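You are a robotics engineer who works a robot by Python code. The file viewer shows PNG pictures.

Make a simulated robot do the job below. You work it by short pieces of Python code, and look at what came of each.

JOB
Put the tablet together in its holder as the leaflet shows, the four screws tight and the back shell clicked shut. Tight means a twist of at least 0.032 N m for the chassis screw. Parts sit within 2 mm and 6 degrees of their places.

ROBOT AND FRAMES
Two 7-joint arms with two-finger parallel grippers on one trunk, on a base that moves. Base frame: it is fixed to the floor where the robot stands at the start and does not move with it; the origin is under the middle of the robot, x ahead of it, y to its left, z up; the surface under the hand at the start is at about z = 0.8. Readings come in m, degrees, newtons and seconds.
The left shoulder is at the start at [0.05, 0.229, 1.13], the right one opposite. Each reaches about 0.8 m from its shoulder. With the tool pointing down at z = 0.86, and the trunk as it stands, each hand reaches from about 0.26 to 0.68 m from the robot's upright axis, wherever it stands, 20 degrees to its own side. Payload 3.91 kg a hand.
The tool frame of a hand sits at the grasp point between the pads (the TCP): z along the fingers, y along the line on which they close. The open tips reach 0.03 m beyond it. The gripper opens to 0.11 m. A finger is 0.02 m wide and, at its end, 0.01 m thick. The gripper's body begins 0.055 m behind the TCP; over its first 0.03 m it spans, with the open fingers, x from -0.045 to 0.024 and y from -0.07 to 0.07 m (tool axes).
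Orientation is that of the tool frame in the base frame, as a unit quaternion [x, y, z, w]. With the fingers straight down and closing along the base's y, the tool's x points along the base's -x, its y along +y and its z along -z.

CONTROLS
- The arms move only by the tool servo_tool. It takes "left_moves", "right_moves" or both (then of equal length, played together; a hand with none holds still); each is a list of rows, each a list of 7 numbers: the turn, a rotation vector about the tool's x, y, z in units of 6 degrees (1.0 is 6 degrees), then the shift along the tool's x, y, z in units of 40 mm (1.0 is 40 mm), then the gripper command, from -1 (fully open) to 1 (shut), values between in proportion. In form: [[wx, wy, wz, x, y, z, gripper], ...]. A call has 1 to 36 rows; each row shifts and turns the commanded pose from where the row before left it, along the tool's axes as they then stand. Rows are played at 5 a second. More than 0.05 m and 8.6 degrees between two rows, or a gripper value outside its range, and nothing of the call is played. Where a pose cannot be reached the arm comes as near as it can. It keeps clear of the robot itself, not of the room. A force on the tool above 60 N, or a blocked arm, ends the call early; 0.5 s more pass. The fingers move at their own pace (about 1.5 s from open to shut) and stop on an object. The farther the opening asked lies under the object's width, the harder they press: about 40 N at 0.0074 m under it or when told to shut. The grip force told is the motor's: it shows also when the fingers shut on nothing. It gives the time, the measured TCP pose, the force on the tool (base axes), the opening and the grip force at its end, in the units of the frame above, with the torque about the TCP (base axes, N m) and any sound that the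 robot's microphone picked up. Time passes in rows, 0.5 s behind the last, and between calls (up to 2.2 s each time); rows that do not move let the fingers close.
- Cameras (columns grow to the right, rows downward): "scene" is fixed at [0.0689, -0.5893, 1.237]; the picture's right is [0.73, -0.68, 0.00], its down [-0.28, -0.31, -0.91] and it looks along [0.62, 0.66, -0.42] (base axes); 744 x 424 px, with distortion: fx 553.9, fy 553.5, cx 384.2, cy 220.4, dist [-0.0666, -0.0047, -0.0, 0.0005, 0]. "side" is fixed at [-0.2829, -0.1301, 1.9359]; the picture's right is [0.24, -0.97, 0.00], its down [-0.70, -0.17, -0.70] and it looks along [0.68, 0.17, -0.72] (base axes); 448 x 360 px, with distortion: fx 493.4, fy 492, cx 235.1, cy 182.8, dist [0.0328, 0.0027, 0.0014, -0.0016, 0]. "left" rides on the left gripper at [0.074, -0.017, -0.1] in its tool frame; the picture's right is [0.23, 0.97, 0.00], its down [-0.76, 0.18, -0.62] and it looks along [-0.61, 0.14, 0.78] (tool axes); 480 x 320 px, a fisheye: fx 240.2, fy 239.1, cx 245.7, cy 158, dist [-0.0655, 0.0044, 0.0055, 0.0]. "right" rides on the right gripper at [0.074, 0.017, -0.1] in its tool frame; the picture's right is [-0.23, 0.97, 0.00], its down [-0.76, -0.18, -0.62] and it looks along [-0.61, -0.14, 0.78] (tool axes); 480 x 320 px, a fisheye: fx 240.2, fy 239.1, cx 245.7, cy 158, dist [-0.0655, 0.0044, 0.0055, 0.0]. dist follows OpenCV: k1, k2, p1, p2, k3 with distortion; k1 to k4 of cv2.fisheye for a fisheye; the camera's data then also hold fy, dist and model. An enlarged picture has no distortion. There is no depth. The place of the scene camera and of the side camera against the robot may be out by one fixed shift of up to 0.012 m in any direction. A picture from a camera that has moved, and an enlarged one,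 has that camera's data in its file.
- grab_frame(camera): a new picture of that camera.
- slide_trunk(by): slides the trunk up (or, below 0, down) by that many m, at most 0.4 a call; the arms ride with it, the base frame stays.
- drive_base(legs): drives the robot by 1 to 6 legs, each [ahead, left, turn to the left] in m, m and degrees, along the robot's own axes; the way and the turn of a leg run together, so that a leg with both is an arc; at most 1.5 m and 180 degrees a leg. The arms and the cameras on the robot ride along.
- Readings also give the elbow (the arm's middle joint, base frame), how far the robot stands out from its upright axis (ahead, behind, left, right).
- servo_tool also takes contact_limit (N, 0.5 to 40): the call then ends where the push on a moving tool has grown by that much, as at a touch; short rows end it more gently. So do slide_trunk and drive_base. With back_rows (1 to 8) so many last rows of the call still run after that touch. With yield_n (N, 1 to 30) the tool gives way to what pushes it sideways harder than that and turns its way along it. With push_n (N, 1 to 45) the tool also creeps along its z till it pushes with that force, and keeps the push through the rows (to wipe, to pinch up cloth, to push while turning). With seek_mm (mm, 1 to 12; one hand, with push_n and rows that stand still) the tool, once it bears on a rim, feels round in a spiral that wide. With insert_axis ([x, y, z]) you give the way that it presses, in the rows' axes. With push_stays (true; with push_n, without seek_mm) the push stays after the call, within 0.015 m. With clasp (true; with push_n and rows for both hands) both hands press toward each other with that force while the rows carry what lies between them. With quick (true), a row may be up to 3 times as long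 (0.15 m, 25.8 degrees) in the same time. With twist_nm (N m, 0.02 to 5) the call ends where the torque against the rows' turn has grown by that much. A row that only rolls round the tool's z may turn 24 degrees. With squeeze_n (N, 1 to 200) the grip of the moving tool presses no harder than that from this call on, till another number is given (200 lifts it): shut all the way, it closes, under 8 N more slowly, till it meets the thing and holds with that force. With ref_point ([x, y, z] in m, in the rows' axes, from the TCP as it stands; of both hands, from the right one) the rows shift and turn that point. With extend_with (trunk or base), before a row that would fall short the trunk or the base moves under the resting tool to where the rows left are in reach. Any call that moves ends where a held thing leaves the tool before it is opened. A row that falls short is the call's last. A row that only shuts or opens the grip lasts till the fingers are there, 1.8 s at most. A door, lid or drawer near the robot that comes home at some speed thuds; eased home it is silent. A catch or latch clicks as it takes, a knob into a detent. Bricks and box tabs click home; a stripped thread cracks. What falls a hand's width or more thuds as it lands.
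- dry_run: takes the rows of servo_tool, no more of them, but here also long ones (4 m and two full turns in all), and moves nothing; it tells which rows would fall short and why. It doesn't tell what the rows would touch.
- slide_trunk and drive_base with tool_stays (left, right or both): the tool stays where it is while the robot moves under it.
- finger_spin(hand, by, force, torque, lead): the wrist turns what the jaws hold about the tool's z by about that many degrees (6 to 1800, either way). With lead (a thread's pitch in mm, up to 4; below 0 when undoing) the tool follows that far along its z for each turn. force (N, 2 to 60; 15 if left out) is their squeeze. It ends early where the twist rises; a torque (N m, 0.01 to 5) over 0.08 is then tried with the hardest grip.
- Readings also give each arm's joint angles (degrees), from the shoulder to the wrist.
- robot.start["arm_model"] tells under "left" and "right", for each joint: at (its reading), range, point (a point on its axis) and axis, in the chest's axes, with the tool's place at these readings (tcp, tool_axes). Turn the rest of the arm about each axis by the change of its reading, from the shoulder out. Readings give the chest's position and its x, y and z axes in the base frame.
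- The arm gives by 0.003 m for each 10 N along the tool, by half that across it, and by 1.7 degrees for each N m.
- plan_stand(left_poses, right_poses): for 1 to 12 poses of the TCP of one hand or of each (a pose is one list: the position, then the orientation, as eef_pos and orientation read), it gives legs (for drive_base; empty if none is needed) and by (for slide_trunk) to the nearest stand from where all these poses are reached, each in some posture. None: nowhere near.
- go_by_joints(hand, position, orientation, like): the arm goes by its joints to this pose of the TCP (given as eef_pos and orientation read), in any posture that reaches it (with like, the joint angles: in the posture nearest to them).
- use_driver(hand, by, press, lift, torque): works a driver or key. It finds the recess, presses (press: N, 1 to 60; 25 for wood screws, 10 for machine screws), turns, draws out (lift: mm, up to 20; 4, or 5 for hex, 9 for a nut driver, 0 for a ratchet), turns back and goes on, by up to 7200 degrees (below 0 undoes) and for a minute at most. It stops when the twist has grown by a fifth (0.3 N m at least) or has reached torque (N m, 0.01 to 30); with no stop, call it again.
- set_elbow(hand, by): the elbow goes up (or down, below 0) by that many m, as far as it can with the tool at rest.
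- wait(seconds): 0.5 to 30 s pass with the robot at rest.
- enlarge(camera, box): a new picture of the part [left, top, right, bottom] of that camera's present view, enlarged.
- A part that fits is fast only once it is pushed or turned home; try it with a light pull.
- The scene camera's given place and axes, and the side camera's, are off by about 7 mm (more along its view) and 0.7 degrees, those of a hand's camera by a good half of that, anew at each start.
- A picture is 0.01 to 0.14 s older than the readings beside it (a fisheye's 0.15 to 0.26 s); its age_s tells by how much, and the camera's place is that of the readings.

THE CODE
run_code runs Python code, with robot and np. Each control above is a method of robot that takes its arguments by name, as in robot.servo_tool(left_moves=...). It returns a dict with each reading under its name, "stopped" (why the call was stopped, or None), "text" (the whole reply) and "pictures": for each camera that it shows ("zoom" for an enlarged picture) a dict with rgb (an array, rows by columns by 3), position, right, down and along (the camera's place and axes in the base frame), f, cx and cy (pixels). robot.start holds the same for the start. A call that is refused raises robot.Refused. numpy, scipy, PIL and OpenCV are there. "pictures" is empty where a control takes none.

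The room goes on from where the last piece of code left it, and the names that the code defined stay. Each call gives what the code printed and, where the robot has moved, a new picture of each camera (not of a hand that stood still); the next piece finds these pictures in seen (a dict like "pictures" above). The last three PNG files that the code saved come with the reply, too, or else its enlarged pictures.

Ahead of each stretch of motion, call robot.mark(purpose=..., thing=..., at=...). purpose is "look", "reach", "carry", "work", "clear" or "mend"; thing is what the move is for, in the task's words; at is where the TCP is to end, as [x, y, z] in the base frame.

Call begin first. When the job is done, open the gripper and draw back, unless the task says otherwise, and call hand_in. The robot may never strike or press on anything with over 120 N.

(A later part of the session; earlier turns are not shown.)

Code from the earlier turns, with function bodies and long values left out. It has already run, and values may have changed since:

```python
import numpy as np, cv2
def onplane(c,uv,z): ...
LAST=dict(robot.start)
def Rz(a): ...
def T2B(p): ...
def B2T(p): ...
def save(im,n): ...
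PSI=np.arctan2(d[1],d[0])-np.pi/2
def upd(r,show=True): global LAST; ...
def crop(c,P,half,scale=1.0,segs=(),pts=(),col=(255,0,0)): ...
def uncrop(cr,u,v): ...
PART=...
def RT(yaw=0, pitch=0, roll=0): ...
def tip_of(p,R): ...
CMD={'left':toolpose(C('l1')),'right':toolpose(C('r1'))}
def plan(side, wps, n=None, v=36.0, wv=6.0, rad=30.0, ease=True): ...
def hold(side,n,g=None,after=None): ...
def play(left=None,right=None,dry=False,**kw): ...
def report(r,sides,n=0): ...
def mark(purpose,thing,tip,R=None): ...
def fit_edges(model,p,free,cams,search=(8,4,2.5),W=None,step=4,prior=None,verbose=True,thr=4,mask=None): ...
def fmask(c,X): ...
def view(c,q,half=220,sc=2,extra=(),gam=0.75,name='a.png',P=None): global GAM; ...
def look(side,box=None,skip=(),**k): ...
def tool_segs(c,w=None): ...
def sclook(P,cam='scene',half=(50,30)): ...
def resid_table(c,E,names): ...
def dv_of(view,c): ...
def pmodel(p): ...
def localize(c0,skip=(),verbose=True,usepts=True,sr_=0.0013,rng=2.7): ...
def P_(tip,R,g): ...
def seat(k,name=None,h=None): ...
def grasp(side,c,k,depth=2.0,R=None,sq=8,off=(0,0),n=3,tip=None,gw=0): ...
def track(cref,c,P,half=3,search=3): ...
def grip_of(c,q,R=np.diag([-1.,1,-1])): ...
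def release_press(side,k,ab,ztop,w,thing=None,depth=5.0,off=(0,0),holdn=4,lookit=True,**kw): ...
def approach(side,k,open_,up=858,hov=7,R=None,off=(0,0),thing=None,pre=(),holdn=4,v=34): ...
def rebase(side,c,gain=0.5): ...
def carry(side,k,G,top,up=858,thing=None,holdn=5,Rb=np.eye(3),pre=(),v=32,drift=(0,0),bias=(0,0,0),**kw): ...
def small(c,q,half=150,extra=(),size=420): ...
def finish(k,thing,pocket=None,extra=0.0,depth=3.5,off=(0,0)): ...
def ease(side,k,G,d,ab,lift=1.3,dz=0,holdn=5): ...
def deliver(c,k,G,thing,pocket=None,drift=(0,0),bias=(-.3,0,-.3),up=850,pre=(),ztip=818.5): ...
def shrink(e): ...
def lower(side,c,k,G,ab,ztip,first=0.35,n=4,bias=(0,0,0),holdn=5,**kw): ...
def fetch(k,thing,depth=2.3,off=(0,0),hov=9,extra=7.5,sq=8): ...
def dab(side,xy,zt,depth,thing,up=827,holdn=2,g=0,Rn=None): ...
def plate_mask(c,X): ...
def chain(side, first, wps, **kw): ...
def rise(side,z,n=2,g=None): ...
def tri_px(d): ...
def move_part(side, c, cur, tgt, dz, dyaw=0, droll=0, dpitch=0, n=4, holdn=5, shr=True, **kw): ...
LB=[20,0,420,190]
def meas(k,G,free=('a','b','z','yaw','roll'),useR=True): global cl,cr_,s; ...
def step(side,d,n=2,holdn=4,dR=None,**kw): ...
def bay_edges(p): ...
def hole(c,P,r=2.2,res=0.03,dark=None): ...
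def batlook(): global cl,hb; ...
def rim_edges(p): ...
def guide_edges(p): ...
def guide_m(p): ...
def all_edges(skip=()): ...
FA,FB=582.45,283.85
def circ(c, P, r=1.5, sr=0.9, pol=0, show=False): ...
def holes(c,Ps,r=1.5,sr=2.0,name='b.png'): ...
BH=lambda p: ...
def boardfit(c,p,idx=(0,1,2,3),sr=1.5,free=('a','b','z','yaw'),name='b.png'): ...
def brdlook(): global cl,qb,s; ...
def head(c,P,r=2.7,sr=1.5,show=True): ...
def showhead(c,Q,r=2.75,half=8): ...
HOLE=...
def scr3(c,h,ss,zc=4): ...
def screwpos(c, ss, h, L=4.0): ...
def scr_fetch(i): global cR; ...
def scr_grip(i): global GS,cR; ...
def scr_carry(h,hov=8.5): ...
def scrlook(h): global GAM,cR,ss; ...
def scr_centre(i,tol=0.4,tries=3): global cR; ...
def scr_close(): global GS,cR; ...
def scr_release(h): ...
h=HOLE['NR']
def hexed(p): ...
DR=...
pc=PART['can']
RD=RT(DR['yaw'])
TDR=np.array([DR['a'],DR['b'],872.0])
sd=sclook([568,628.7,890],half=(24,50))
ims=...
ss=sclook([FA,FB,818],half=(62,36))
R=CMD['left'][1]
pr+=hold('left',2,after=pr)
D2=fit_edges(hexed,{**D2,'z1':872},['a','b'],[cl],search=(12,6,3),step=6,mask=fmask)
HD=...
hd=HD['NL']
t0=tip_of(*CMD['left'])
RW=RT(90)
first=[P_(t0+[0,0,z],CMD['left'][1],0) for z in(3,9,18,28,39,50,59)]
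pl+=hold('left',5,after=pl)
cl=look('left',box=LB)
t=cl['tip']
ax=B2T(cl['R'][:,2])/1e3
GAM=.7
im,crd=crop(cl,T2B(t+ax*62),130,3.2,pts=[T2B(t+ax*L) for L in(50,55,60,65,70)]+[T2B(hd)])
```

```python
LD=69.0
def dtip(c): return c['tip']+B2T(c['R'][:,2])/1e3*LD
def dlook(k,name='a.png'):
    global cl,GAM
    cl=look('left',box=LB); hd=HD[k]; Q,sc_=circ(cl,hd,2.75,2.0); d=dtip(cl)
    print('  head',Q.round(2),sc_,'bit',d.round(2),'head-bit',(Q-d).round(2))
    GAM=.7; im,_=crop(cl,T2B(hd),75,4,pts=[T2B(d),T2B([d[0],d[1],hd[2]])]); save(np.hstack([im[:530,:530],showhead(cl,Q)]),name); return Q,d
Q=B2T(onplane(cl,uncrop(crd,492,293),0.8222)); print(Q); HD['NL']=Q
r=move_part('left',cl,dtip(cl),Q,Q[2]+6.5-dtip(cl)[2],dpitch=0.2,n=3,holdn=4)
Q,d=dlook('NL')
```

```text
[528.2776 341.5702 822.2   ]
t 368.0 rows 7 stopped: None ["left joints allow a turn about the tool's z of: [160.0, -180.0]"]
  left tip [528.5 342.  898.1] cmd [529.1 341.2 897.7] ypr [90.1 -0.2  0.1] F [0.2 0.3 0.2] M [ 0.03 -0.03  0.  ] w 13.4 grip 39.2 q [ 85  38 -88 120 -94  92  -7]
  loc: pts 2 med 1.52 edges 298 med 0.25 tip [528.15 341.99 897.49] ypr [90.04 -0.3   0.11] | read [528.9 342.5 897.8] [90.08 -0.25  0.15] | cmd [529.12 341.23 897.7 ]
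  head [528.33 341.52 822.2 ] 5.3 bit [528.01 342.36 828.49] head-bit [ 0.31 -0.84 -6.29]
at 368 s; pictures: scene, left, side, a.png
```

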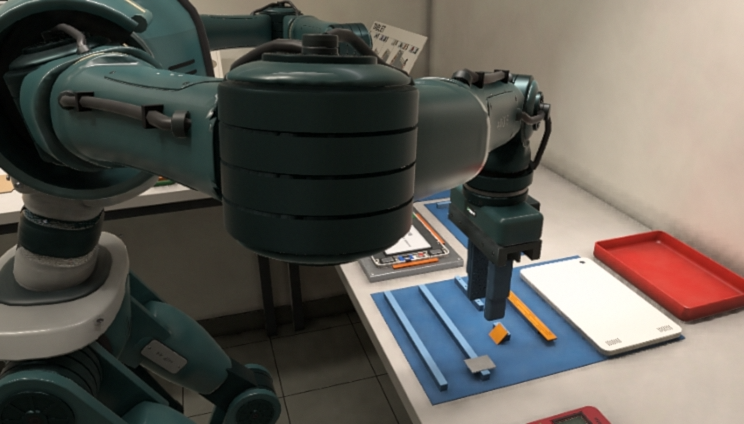

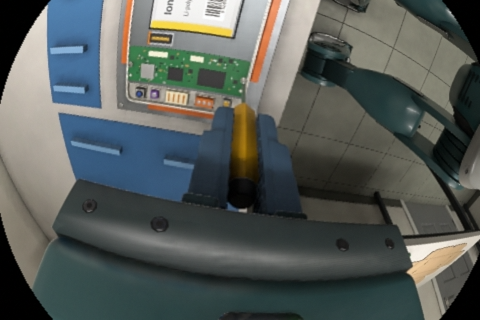

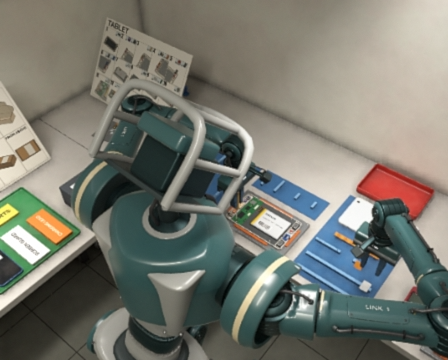

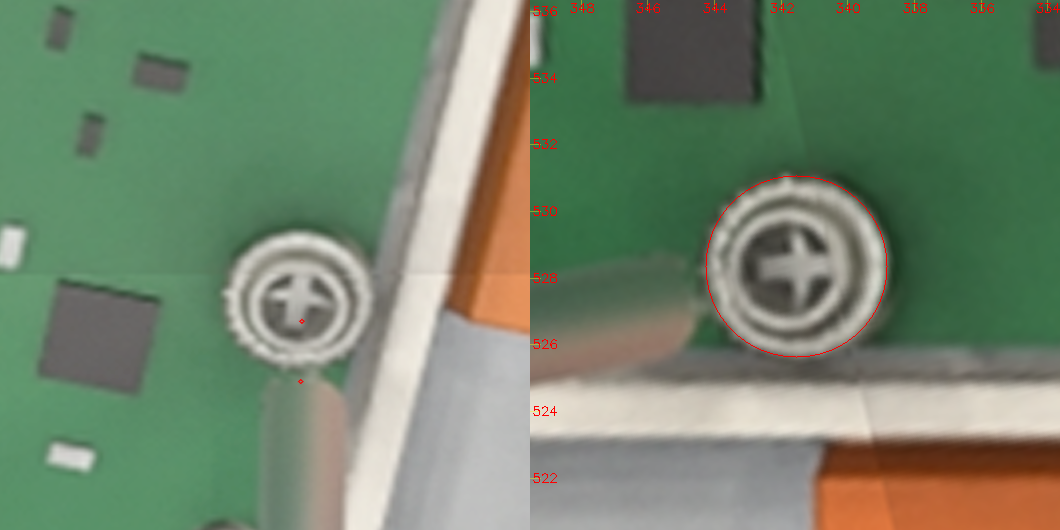

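```python
mark('work','screw',HD['NL']+[0,0,LD-2],RW)
r=upd(robot.use_driver(hand='left',by=2400,press=10,lift=4,torque=0.045))
print({k:v for k,v in r.items() if k not in('text','pictures') and 'left' in k or k in('stopped',)})
```

```text
time: 430.8
left_eef_pos: [0.6219, 0.0942, 0.9184]
left_orientation: [-0.599, 0.801, 0.001, 0.0]
left_wrist_force: [0.6, -0.6, 0.1]
left_mean force: [0.2, 0.09, 3.47]
left_torque: [-0.06, -0.02, -0.02]
left_width: 0.0134
left_grasp_force: 40.4
left_joint angles: [78.5, 37.6, -82.4, 120.5, -97.6, 95.1, 0.5]
left_elbow: [0.6922, 0.384, 1.0824]
right_eef_pos: [0.4944, -0.2879, 0.921]
right_orientation: [0.21, 0.978, -0.001, 0.0]
right_wrist_force: [-0.2, 0.1, -0.4]
right_mean force: [0.03, -0.01, 0.01]
right_torque: [-0.05, -0.02, 0.0]
right_width: 0.0307
right_grasp_force: 0.0
right_joint angles: [100.1, 64.3, -106.5, 113.8, 90.9, -81.5, 48.1]
right_elbow: [0.2175, -0.3882, 1.1543]
trunk travel left (down, up): [-0.353, 0.15]
robot x, y, heading: [0.2426, 0.1485, -24.8]
stands out: [0.459, 0.295, 0.464, 0.567]
chest position: [0.2459, 0.1488, 1.1331]
chest axes: [[0.9063, -0.4226, -0.0001], [0.4226, 0.9063, 0.0001], [0.0, -0.0001, 1.0]]
turned: 0.0
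stopped: the bit has found no recess
{'stopped': 'the bit has found no recess', 'left_eef_pos': [0.6219, 0.0942, 0.9184], 'left_orientation': [-0.599, 0.801, 0.001, 0.0], 'left_wrist_force': [0.6, -0.6, 0.1], 'left_mean force': [0.2, 0.09, 3.47], 'left_torque': [-0.06, -0.02, -0.02], 'left_width': 0.0134, 'left_grasp_force': 40.4, 'left_joint angles': [78.5, 37.6, -82.4, 120.5, -97.6, 95.1, 0.5], 'left_elbow': [0.6922, 0.384, 1.0824], 'trunk travel left (down, up)': [-0.353, 0.15]}
at 431 s; pictures: scene, left, side
```

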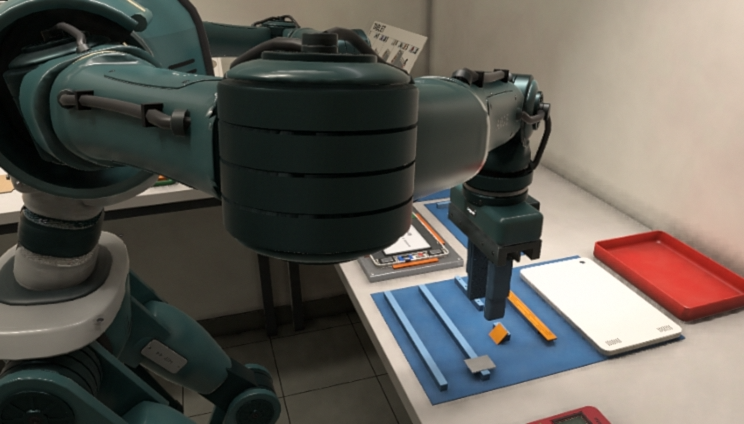

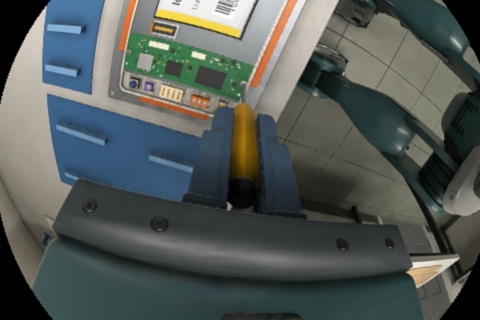

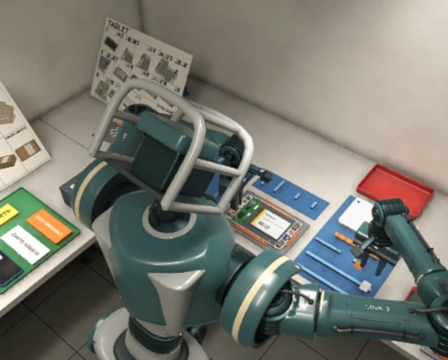

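```python
cl=look('left',box=LB); d=dtip(cl); print('bit',d)
GAM=.7; im,crd=crop(cl,T2B(HD['NL']),110,3.8,pts=[T2B(d),T2B(HD['NL'])]); im2,_=crop(cl,T2B(HD['NL']),110,3.8)
save(np.hstack([im,im2]),'a.png')
```

```text
loc: pts 2 med 0.54 edges 339 med 0.45 tip [527.75 341.76 889.45] ypr [97.94 -0.02  0.03] | read [528.2 343.4 888.6] [97.92 -0.08  0.04] | cmd [529.12 341.23 897.7 ]
bit [527.7093 341.7874 820.4549]
at 431 s; pictures: a.png
```

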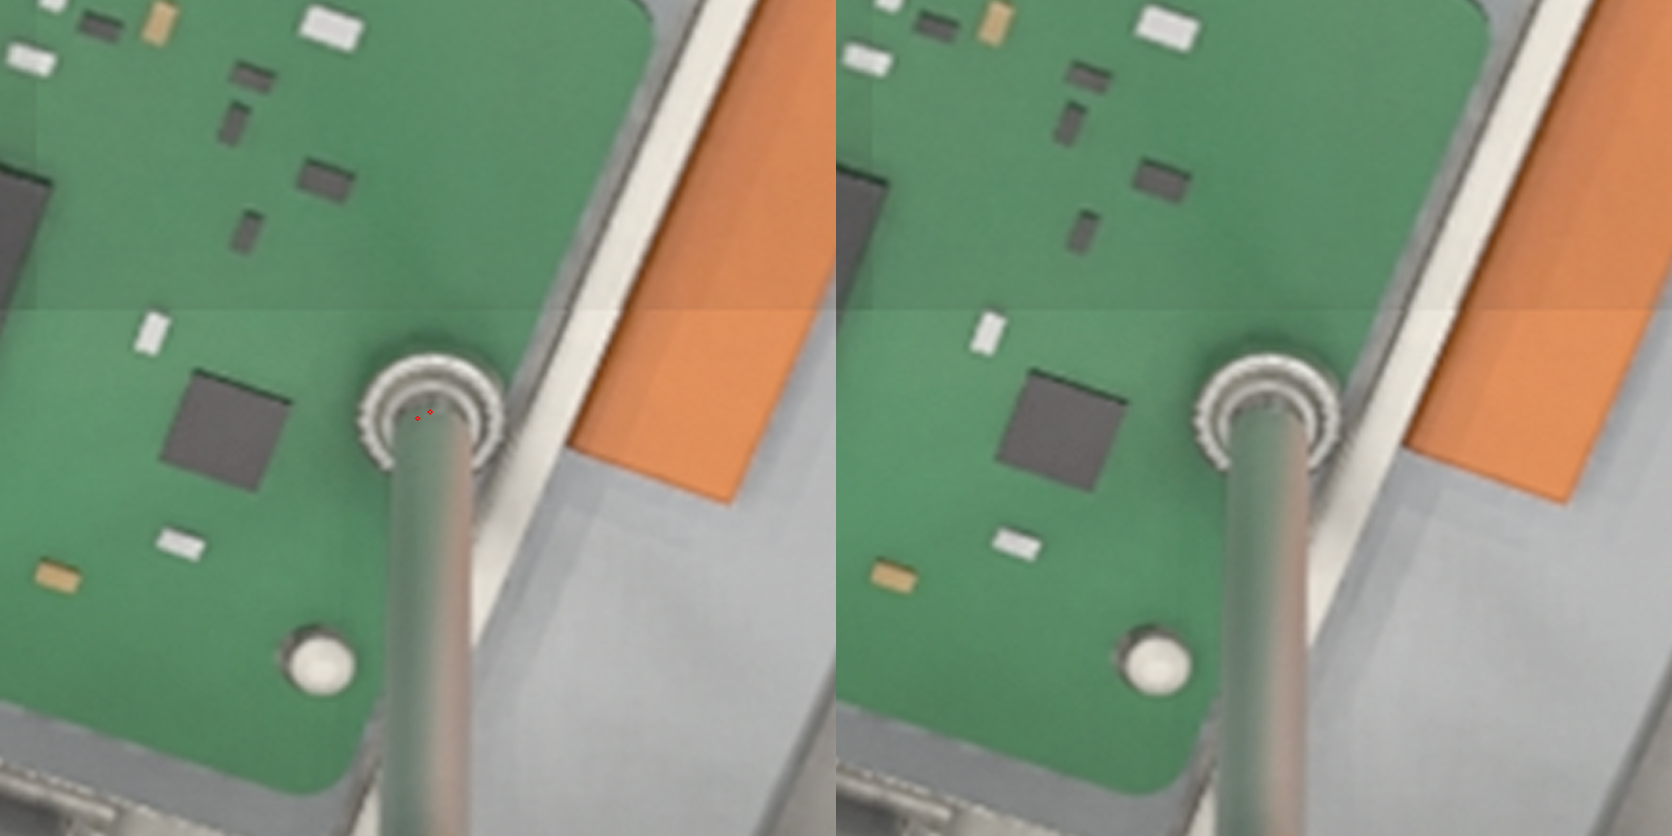

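```python
def roll_rows(deg,per,pre=0,post=0):
    n=int(np.ceil(abs(deg)/per)); return [[0,0,0,0,0,0,1]]*pre+[[0,0,deg/n/6,0,0,0,1]]*n+[[0,0,0,0,0,0,1]]*post
def raw(rows,side='left',**kw):
    r=upd(robot.servo_tool(**{side+'_moves':rows},**kw),False); report(r,[side],len(rows)); print('   mean F',r.get(side+'_mean force')); return r
r=raw(roll_rows(150,15,pre=3,post=2),push_n=10,twist_nm=0.045)
cl=look('left',box=LB); d=dtip(cl); print('bit',d)
GAM=.7; im,crd=crop(cl,T2B(HD['NL']),110,3.8,pts=[T2B(d),T2B(HD['NL'])]); save(im,'a.png')
```

```text
t 434.1 rows 15 stopped: None ["left joints allow a turn about the tool's z of: [20.0, -320.0]"]
  left tip [527.5 341.9 887.5] cmd [529.1 341.2 897.7] ypr [-52.   -0.    0.3] F [ 0.9 -1.1 10.6] M [-0.1  -0.08 -0.01] w 13.4 grip 40.5 q [  82   38  -87  120  -96   92 -149]
   mean F [0.5, -0.97, 9.65]
  loc: pts 3 med 0.74 edges 339 med 0.49 tip [527.61 341.57 888.54] ypr [-52.09  -0.     0.17] | read [527.9 342.4 888.1] [-52.    -0.02   0.26] | cmd [529.12 341.23 897.7 ]
bit [527.7772 341.6994 819.5371]
at 434 s; pictures: scene, left, side, a.png
```

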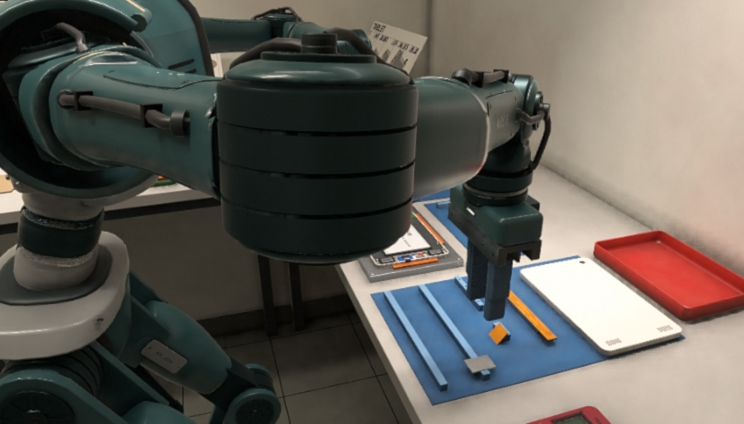

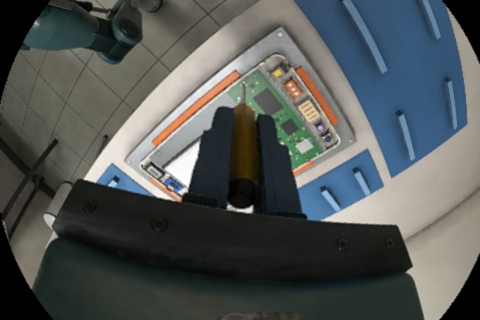

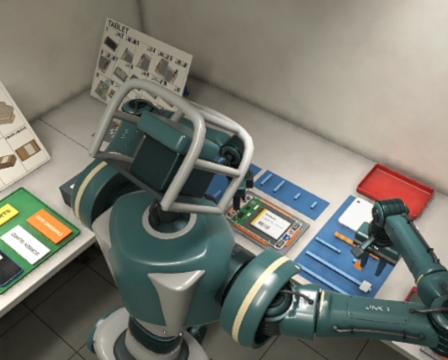

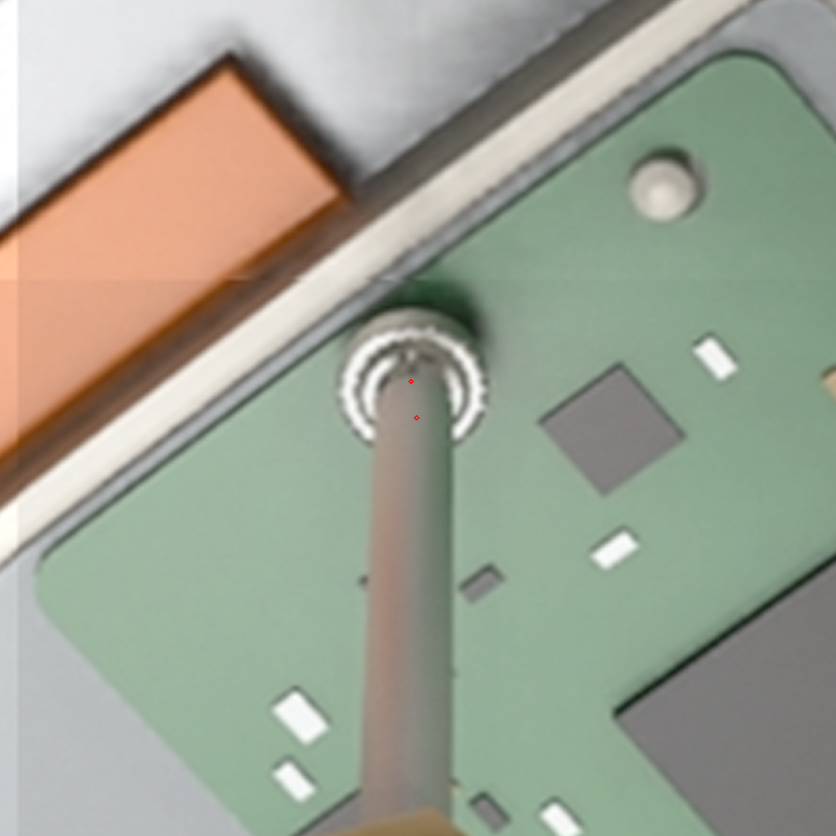

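```python
rows=[[0,0,0,0,0,-3.5/40,1],[0,0,0,0,0,-4/40,1]]+roll_rows(-310,24,post=3)
r=raw(rows)
Q,d=dlook('NL')
```

```text
t 437.8 rows 18 stopped: None ["left joints allow a turn about the tool's z of: [330.0, -10.0]"]
  left tip [528.1 342.6 891.7] cmd [529.1 341.2 897.7] ypr [-102.2    0.2   -0.3] F [ 0.6  0.3 -0.4] M [-0.    0.01  0.01] w 13.4 grip 40.3 q [  71   36  -73  120 -101  102  159]
   mean F [0.25, -0.23, -0.31]
  loc: pts 1 med 1.25 edges 345 med 0.26 tip [528.1 342.3 891.9] ypr [-102.04    0.19   -0.43] | read [528.2 342.6 891.9] [-102.12    0.11   -0.33] | cmd [529.12 341.23 897.7 ]
  head [527.93 342.22 822.2 ] 3.2 bit [527.63 342.63 822.9 ] head-bit [ 0.29 -0.41 -0.7 ]
at 438 s; pictures: scene, left, side, a.png
```

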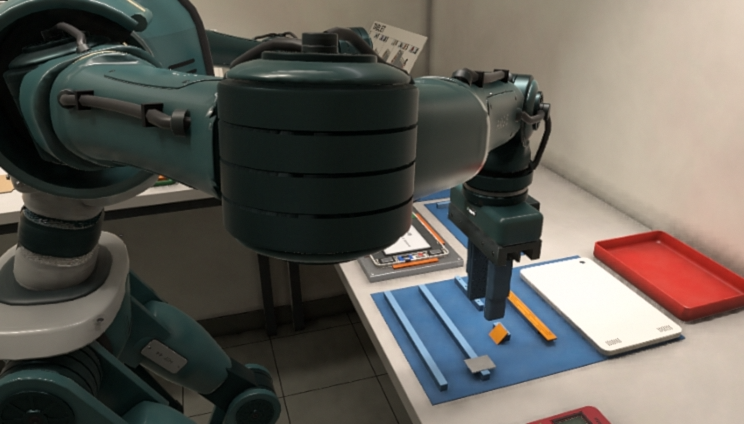

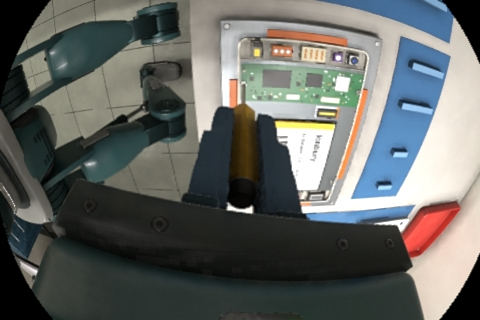

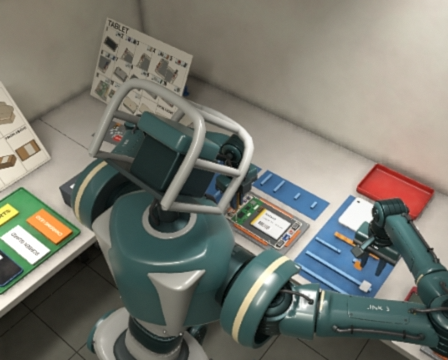

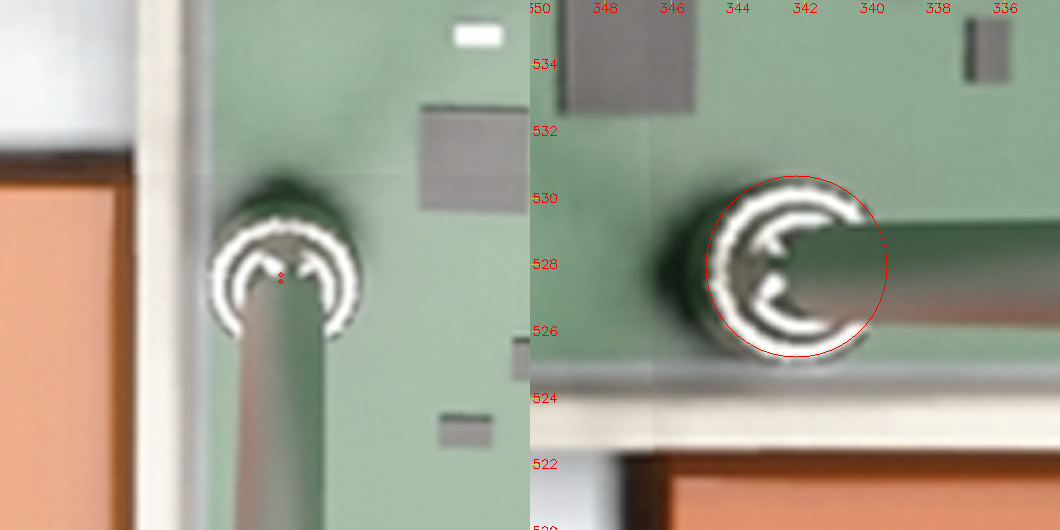

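```python
def stroke(deg=310,per=20,tw=0.03,pre=3):
    y0=LAST['left_joint angles'][6]
    r=raw(roll_rows(deg,per,pre=pre,post=1),push_n=10,twist_nm=tw); return r
def rewind(deg=310,lift=8.0):
    return raw([[0,0,0,0,0,-lift/80,1]]*2+roll_rows(-deg,24,post=2))
def dl(k):
    global cl
    cl=look('left',box=LB,verbose=False); d=dtip(cl); Q,sc_=circ(cl,HD[k],2.75,1.6); print('   bit',d.round(2),'head',Q.round(2),sc_,'off',(Q-d)[:2].round(2)); return Q,d
r=stroke(); Q,d=dl('NL')
if not r['stopped']:
    r=rewind(); Q,d=dlook('NL')
```

```text
t 442.3 rows 20 stopped: None ["left joints allow a turn about the tool's z of: [20.0, -320.0]"]
  left tip [528.1 341.4 887.9] cmd [529.1 341.2 897.7] ypr [-52.1   0.    0.4] F [-0.2  0.4  8.3] M [-0.01 -0.05  0.03] w 13.4 grip 39.9 q [  81   38  -86  120  -97   93 -149]
   mean F None
   bit [527.8  341.75 818.55] head [527.38 342.42 822.2 ] 3.0 off [-0.42  0.67]
t 445.9 rows 17 stopped: None ["left joints allow a turn about the tool's z of: [330.0, -10.0]"]
  left tip [528.4 340.9 891.3] cmd [529.1 341.2 897.7] ypr [-102.1    0.1   -0.4] F [-0.5 -0.4  0. ] M [-0.   -0.02 -0.01] w 13.4 grip 40.1 q [  73   36  -76  120 -100  100  160]
   mean F [-0.27, -0.1, -0.33]
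  loc: pts 2 med 0.90 edges 342 med 0.45 tip [527.52 341.53 891.69] ypr [-102.24    0.23   -0.56] | read [528.7 341.6 891.9] [-102.05    0.02   -0.35] | cmd [529.12 341.23 897.7 ]
  head [527.63 342.32 822.2 ] 3.4 bit [526.91 341.94 822.69] head-bit [ 0.72  0.38 -0.49]
at 446 s; pictures: scene, side, a.png
```

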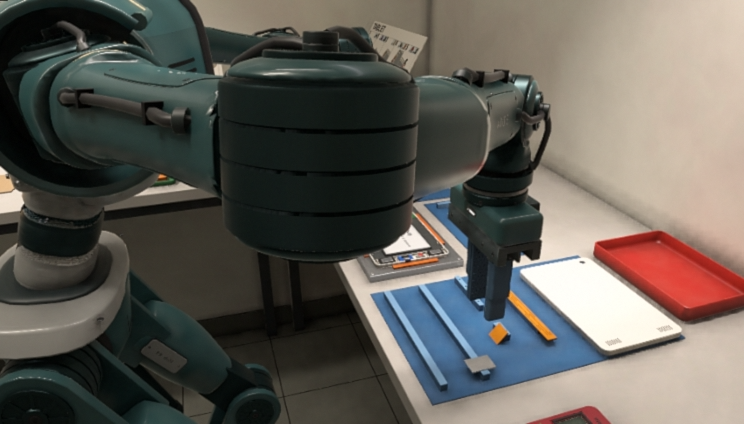

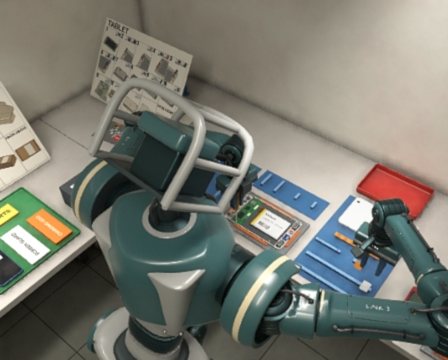

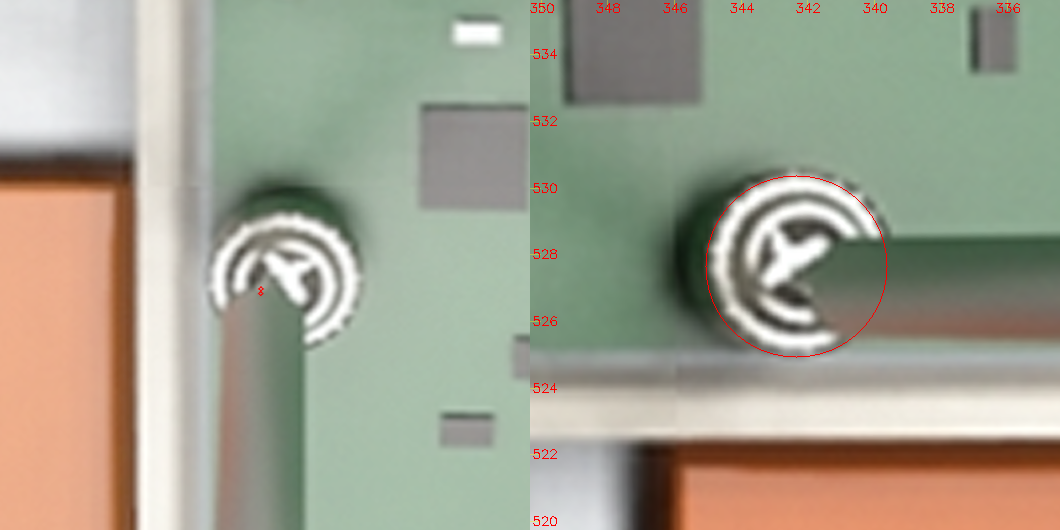

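```python
r=stroke(per=12); Q,d=dl('NL')
if not r['stopped']:
    r=rewind(); Q,d=dlook('NL')
```

```text
t 452.2 rows 30 stopped: None ["left joints allow a turn about the tool's z of: [20.0, -320.0]"]
  left tip [527.8 341.  887.1] cmd [529.1 341.2 897.7] ypr [-51.8   0.2   0.3] F [1.5 0.3 8.7] M [ 0.05 -0.04  0.  ] w 13.4 grip 40.3 q [  82   37  -87  120  -96   92 -149]
   mean F None
   bit [528.69 342.32 819.5 ] head [528.43 342.67 822.2 ] 2.9 off [-0.27  0.35]
t 455.7 rows 17 stopped: None ["left joints allow a turn about the tool's z of: [330.0, -10.0]"]
  left tip [527.  342.2 890.7] cmd [529.1 341.2 897.7] ypr [-102.     0.4   -0.2] F [-0.6 -0.5 -0.6] M [0.01 0.03 0.  ] w 13.4 grip 39.5 q [  71   36  -74  120 -101  102  160]
   mean F [-0.54, 0.25, -0.29]
  loc: pts 2 med 0.24 edges 347 med 0.32 tip [526.46 342.57 891.98] ypr [-102.24    0.36   -0.23] | read [526.8 343.1 890.7] [-102.01    0.22   -0.15] | cmd [529.12 341.23 897.7 ]
  head [527.68 342.37 822.2 ] 3.9 bit [526.29 343.06 822.98] head-bit [ 1.39 -0.69 -0.78]
at 456 s; pictures: scene, side, a.png
```

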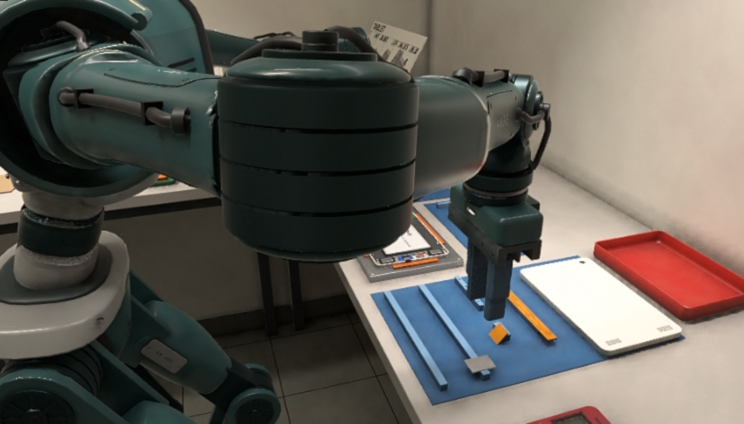

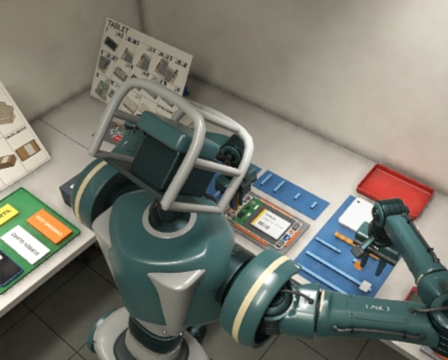

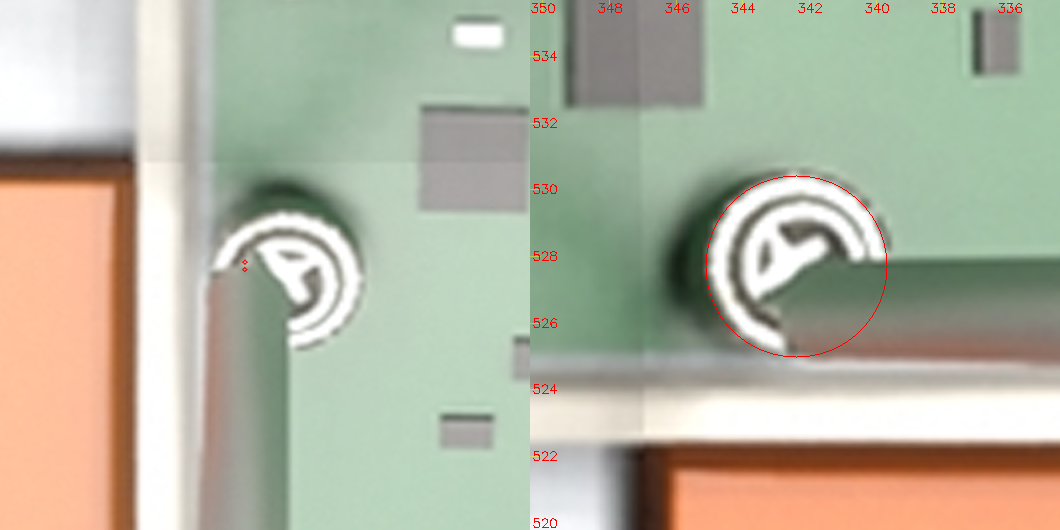

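```python
def toolvec(c,d): return (Rz(PSI).T@c['R']).T@np.array(d,float)
def stroke(deg=310,per=20,tw=0.03,pre=3,off=None,push=10):
    if off is not None and np.linalg.norm(off[:2])>0.7:
        v=toolvec(cl,np.r_[off[:2]*0.75,0])/40; raw([[0,0,0,v[0],v[1],0,1]]+[[0,0,0,0,0,0,1]]*1)
    return raw(roll_rows(deg,per,pre=pre,post=1),push_n=push,twist_nm=tw)
r=stroke(290,per=9.5,off=Q-d); Q,d=dl('NL')
GAM=.7; save(crop(cl,T2B(HD['NL']),75,4)[0],'b.png')
if not r['stopped']:
    r=rewind(290); Q,d=dlook('NL')
```

```text
t 456.2 rows 2 stopped: None ["left joints allow a turn about the tool's z of: [330.0, -10.0]"]
  left tip [527.3 340.8 891.1] cmd [529.1 341.2 897.7] ypr [-102.2    0.4   -0.2] F [0.2 0.3 0.3] M [-0.01  0.03  0.  ] w 13.4 grip 40.0 q [  71   36  -74  120 -101  102  160]
   mean F None
t 463.5 rows 35 stopped: None ["left joints allow a turn about the tool's z of: [40.0, -300.0]"]
  left tip [528.4 341.3 886.7] cmd [529.1 341.2 897.7] ypr [-31.7   0.    0.5] F [0.  0.1 8.5] M [ 0.05 -0.06  0.02] w 13.4 grip 40.2 q [  81   37  -86  120  -97   93 -128]
   mean F None
   bit [528.06 341.79 817.88] head [527.08 342.32 822.2 ] 3.0 off [-0.98  0.53]
t 467.2 rows 17 stopped: None ["left joints allow a turn about the tool's z of: [330.0, -10.0]"]
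  left tip [527.8 341.4 890.6] cmd [529.1 341.2 897.7] ypr [-102.1    0.    -0.5] F [-0.7  0.2  0.2] M [-0.   -0.02  0.  ] w 13.4 grip 40.2 q [  73   36  -76  120 -100  100  160]
   mean F [0.03, 0.13, -0.23]
  loc: pts 0 med 0.00 edges 336 med 0.25 tip [527.41 341.72 891.27] ypr [-102.13    0.16   -0.5 ] | read [527.6 342.2 890.6] [-102.08    0.11   -0.46] | cmd [529.12 341.23 897.7 ]
  head [527.63 342.52 822.2 ] 3.4 bit [526.86 342.03 822.28] head-bit [ 0.77  0.49 -0.08]
at 467 s; pictures: scene, side, b.png, a.png
```

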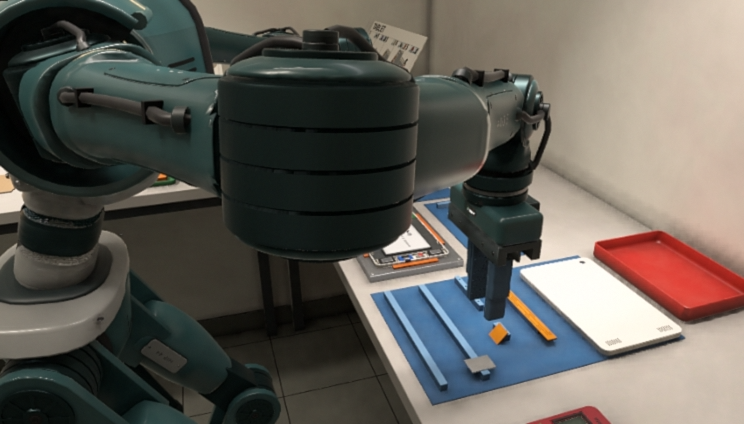

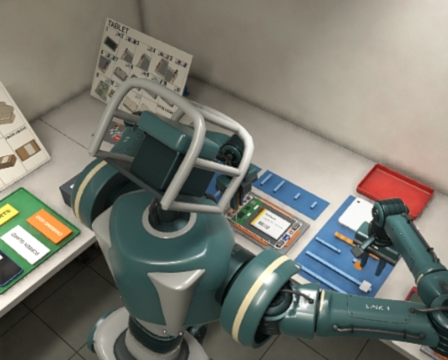

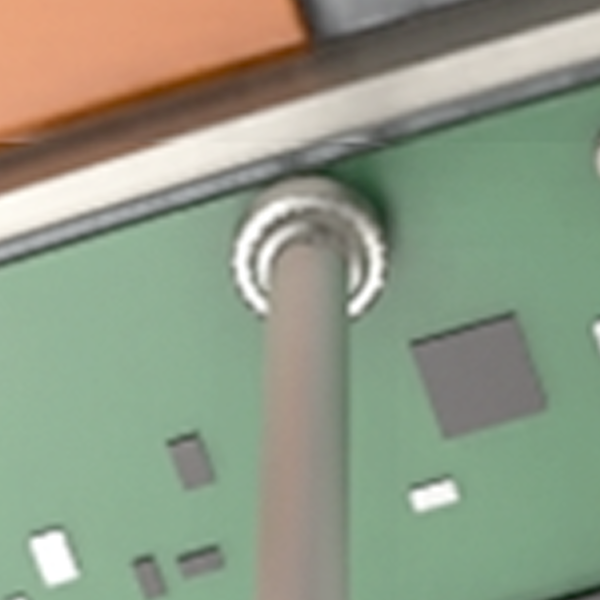

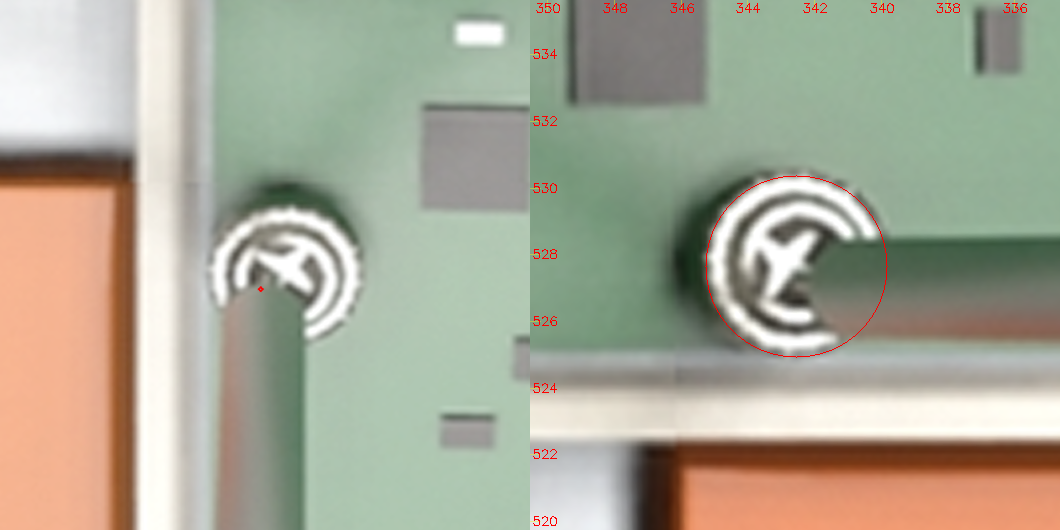

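```python
r=stroke(280,per=9,off=None); Q,d=dl('NL')
GAM=.7; save(crop(cl,T2B(HD['NL']),75,4)[0],'b.png')
if not r['stopped']:
    r=rewind(280); Q,d=dlook('NL')
else: print(r['text'])
```

```text
t 474.7 rows 36 stopped: None ["left joints allow a turn about the tool's z of: [50.0, -290.0]"]
  left tip [529.7 341.4 887.2] cmd [529.1 341.2 897.7] ypr [-21.5   0.1   0.3] F [ 1.2 -0.1  8.1] M [-0.01 -0.04 -0.02] w 13.4 grip 39.8 q [  81   37  -86  120  -97   92 -118]
   mean F None
   bit [529.74 342.68 818.15] head [528.78 342.97 822.2 ] 3.0 off [-0.96  0.29]
t 478.3 rows 16 stopped: None ["left joints allow a turn about the tool's z of: [330.0, -10.0]"]
  left tip [526.4 341.7 889.6] cmd [529.1 341.2 897.7] ypr [-101.9    0.3   -0.5] F [-0.6  0.4 -0.4] M [-0.03 -0.   -0.02] w 13.4 grip 40.3 q [  71   36  -74  120 -101  102  160]
   mean F [0.2, -0.12, -0.16]
  loc: pts 0 med 0.00 edges 347 med 0.25 tip [526.17 342.25 891.23] ypr [-102.      0.32   -0.49] | read [526.6 342.3 890.1] [-101.9     0.24   -0.47] | cmd [529.12 341.23 897.7 ]
  head [527.53 342.77 822.2 ] 4.3 bit [525.68 342.74 822.23] head-bit [ 1.85  0.03 -0.03]
at 478 s; pictures: scene, side, b.png, a.png
```

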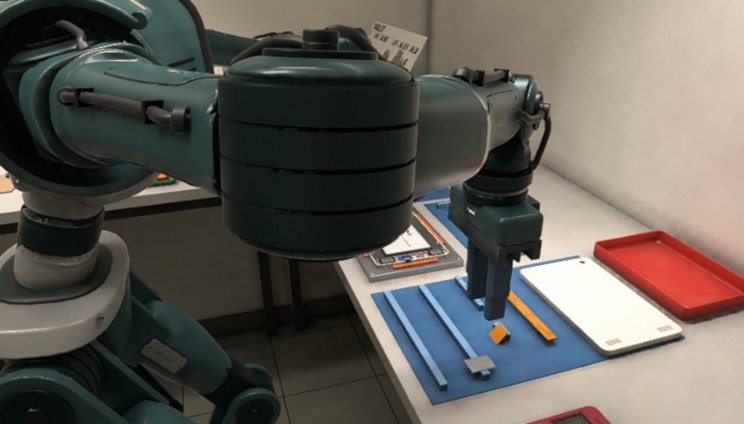

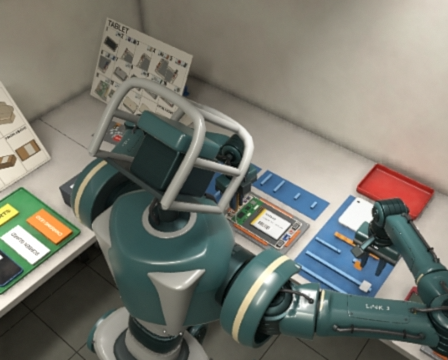

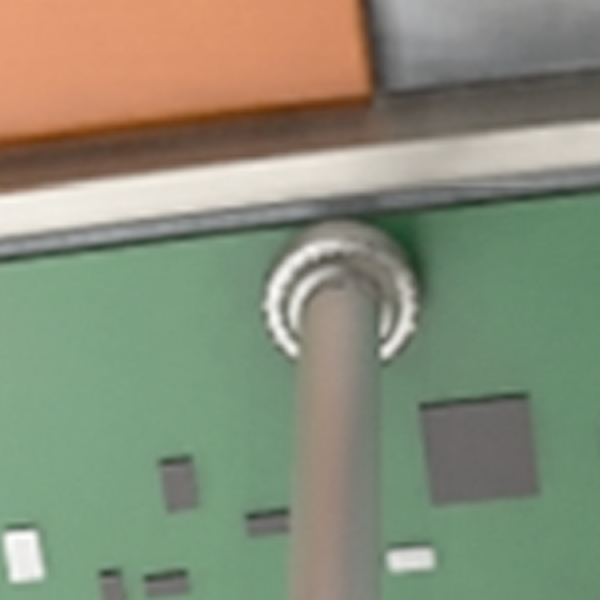

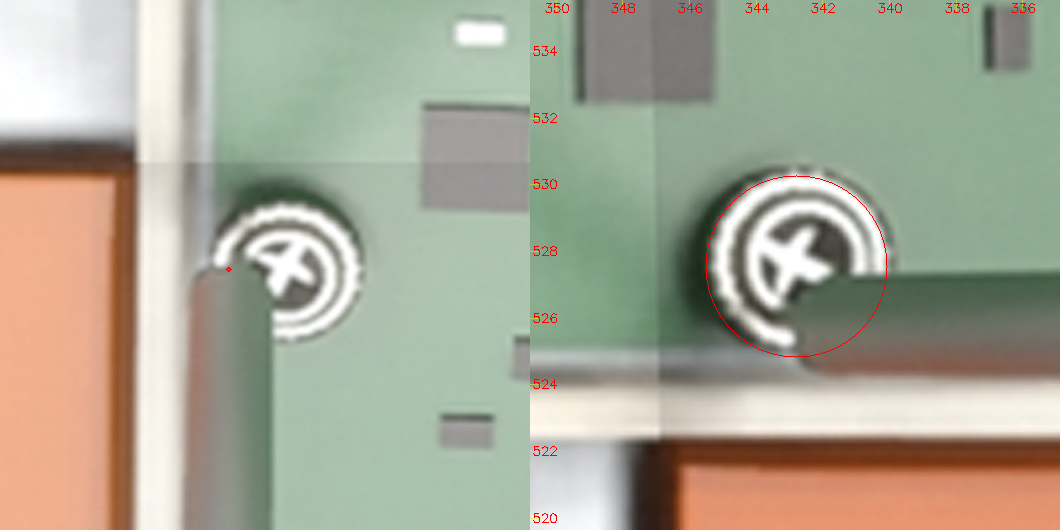

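```python
for it in range(2):
    r=stroke(280,per=9,off=Q-d)
    if r['stopped']: print(r['text']); break
    r=rewind(280); Q,d=dlook('NL')
if r['stopped']: Q,d=dlook('NL')
```

```text
t 479.0 rows 2 stopped: None ["left joints allow a turn about the tool's z of: [330.0, -10.0]"]
  left tip [528.6 341.2 888.7] cmd [529.1 341.2 897.7] ypr [-101.9    0.3   -0.5] F [ 0.2  0.4 -0.5] M [ 0.06 -0.03  0.02] w 13.4 grip 39.7 q [  71   36  -74  120 -101  102  160]
   mean F None
t 484.1 rows 36 stopped: stopped in row 21 (left hand): the torque grew by the amount asked; the commanded pose is now the measured one ["left joints allow a turn about the tool's z of: [180.0, -170.0]", 'stopped in row 21 (left hand): the torque grew by the amount asked; the commanded pose is now the measured one']
  left tip [528.  342.3 886. ] cmd [529.1 341.2 897.7] ypr [105.   -0.4   0.1] F [0.8 1.2 0.6] M [0.06 0.02 0.  ] w 13.4 grip 39.8 q [ 77  37 -81 120 -99  96   7]
   mean F None
time: 484.1
left_eef_pos: [0.6222, 0.0939, 0.9158]
left_orientation: [-0.647, 0.762, 0.003, 0.002]
left_wrist_force: [1.2, 0.8, 0.6]
left_torque: [0.06, -0.01, 0.0]
left_width: 0.0134
left_grasp_force: 39.8
left_joint angles: [76.8, 37.0, -81.2, 120.0, -98.6, 96.3, 7.4]
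left_elbow: [0.6891, 0.3841, 1.0792]
right_eef_pos: [0.4949, -0.2886, 0.9211]
right_orientation: [0.21, 0.978, -0.001, 0.0]
right_wrist_force: [0.4, 0.6, 0.2]
right_torque: [-0.01, -0.02, -0.02]
right_width: 0.0307
right_grasp_force: 0.1
right_joint angles: [99.9, 64.3, -106.6, 113.8, 90.8, -81.3, 48.1]
right_elbow: [0.2148, -0.3888, 1.1528]
left joints allow a turn about the tool's z of: [180.0, -170.0]
trunk travel left (down, up): [-0.355, 0.148]
robot x, y, heading: [0.2426, 0.1485, -24.8]
stands out: [0.459, 0.295, 0.462, 0.567]
chest position: [0.2458, 0.1495, 1.1352]
chest axes: [[0.9063, -0.4227, 0.0001], [0.4227, 0.9063, 0.0], [-0.0001, 0.0001, 1.0]]
stopped in row 21 (left hand): the torque grew by the amount asked; the commanded pose is now the measured one
  loc: pts 2 med 0.39 edges 337 med 0.32 tip [528.03 341.4  887.41] ypr [104.94  -0.36   0.03] | read [528.5 342.8 886.3] [105.03  -0.41   0.06] | cmd [529.12 341.23 897.7 ]
  head [528.23 340.87 822.2 ] 4.3 bit [527.89 341.81 818.41] head-bit [ 0.34 -0.94  3.79]
at 484 s; pictures: scene, left, side, a.png
```

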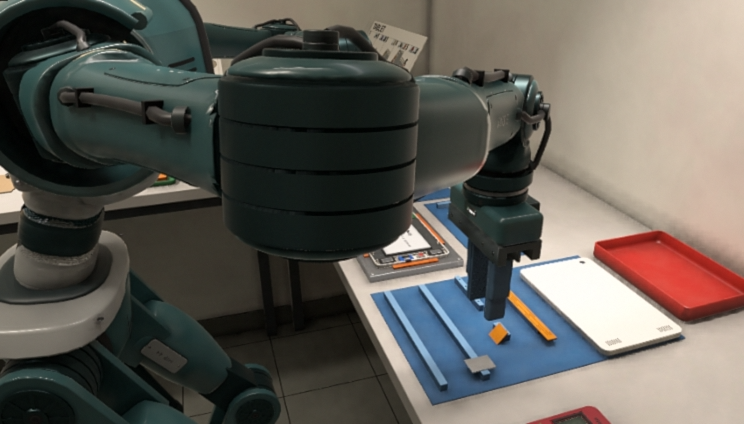

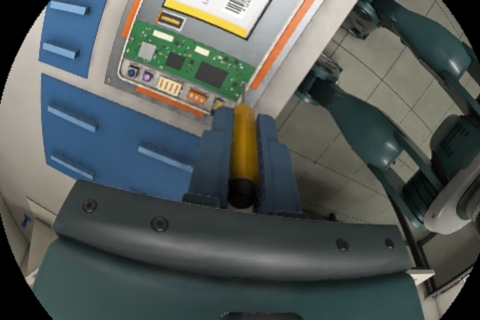

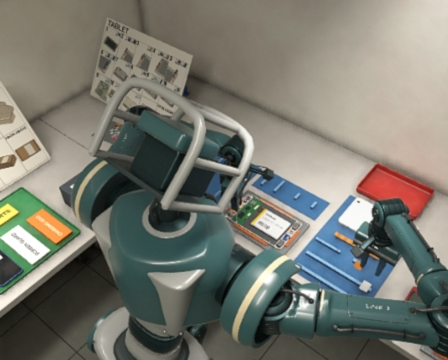

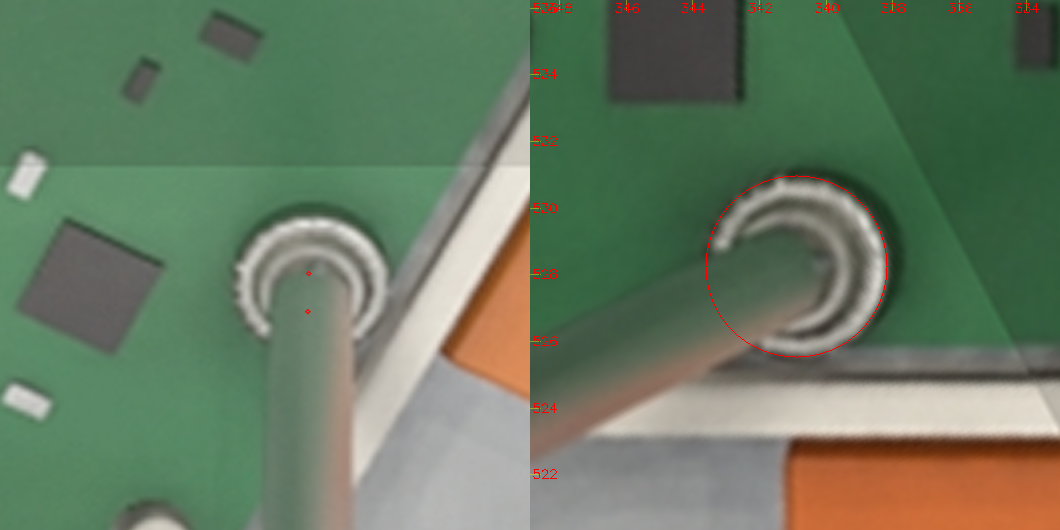

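```python
r=raw(roll_rows(64,2,pre=3,post=1),push_n=10,twist_nm=0.044)
print(r['text'].split('\n')[-1])
```

```text
t 487.7 rows 36 stopped: stopped in row 10 (left hand): the torque grew by the amount asked; the commanded pose is now the measured one ["left joints allow a turn about the tool's z of: [160.0, -180.0]", 'stopped in row 10 (left hand): the torque grew by the amount asked; the commanded pose is now the measured one']
  left tip [528.6 341.2 887.6] cmd [529.1 341.2 897.7] ypr [93.7 -0.7  0.4] F [ 0.2  1.  -0.5] M [ 0.02 -0.    0.  ] w 13.4 grip 40.2 q [ 77  37 -82 120 -98  96  -4]
   mean F None
stopped in row 10 (left hand): the torque grew by the amount asked; the commanded pose is now the measured one
at 488 s; pictures: scene, left, side
```

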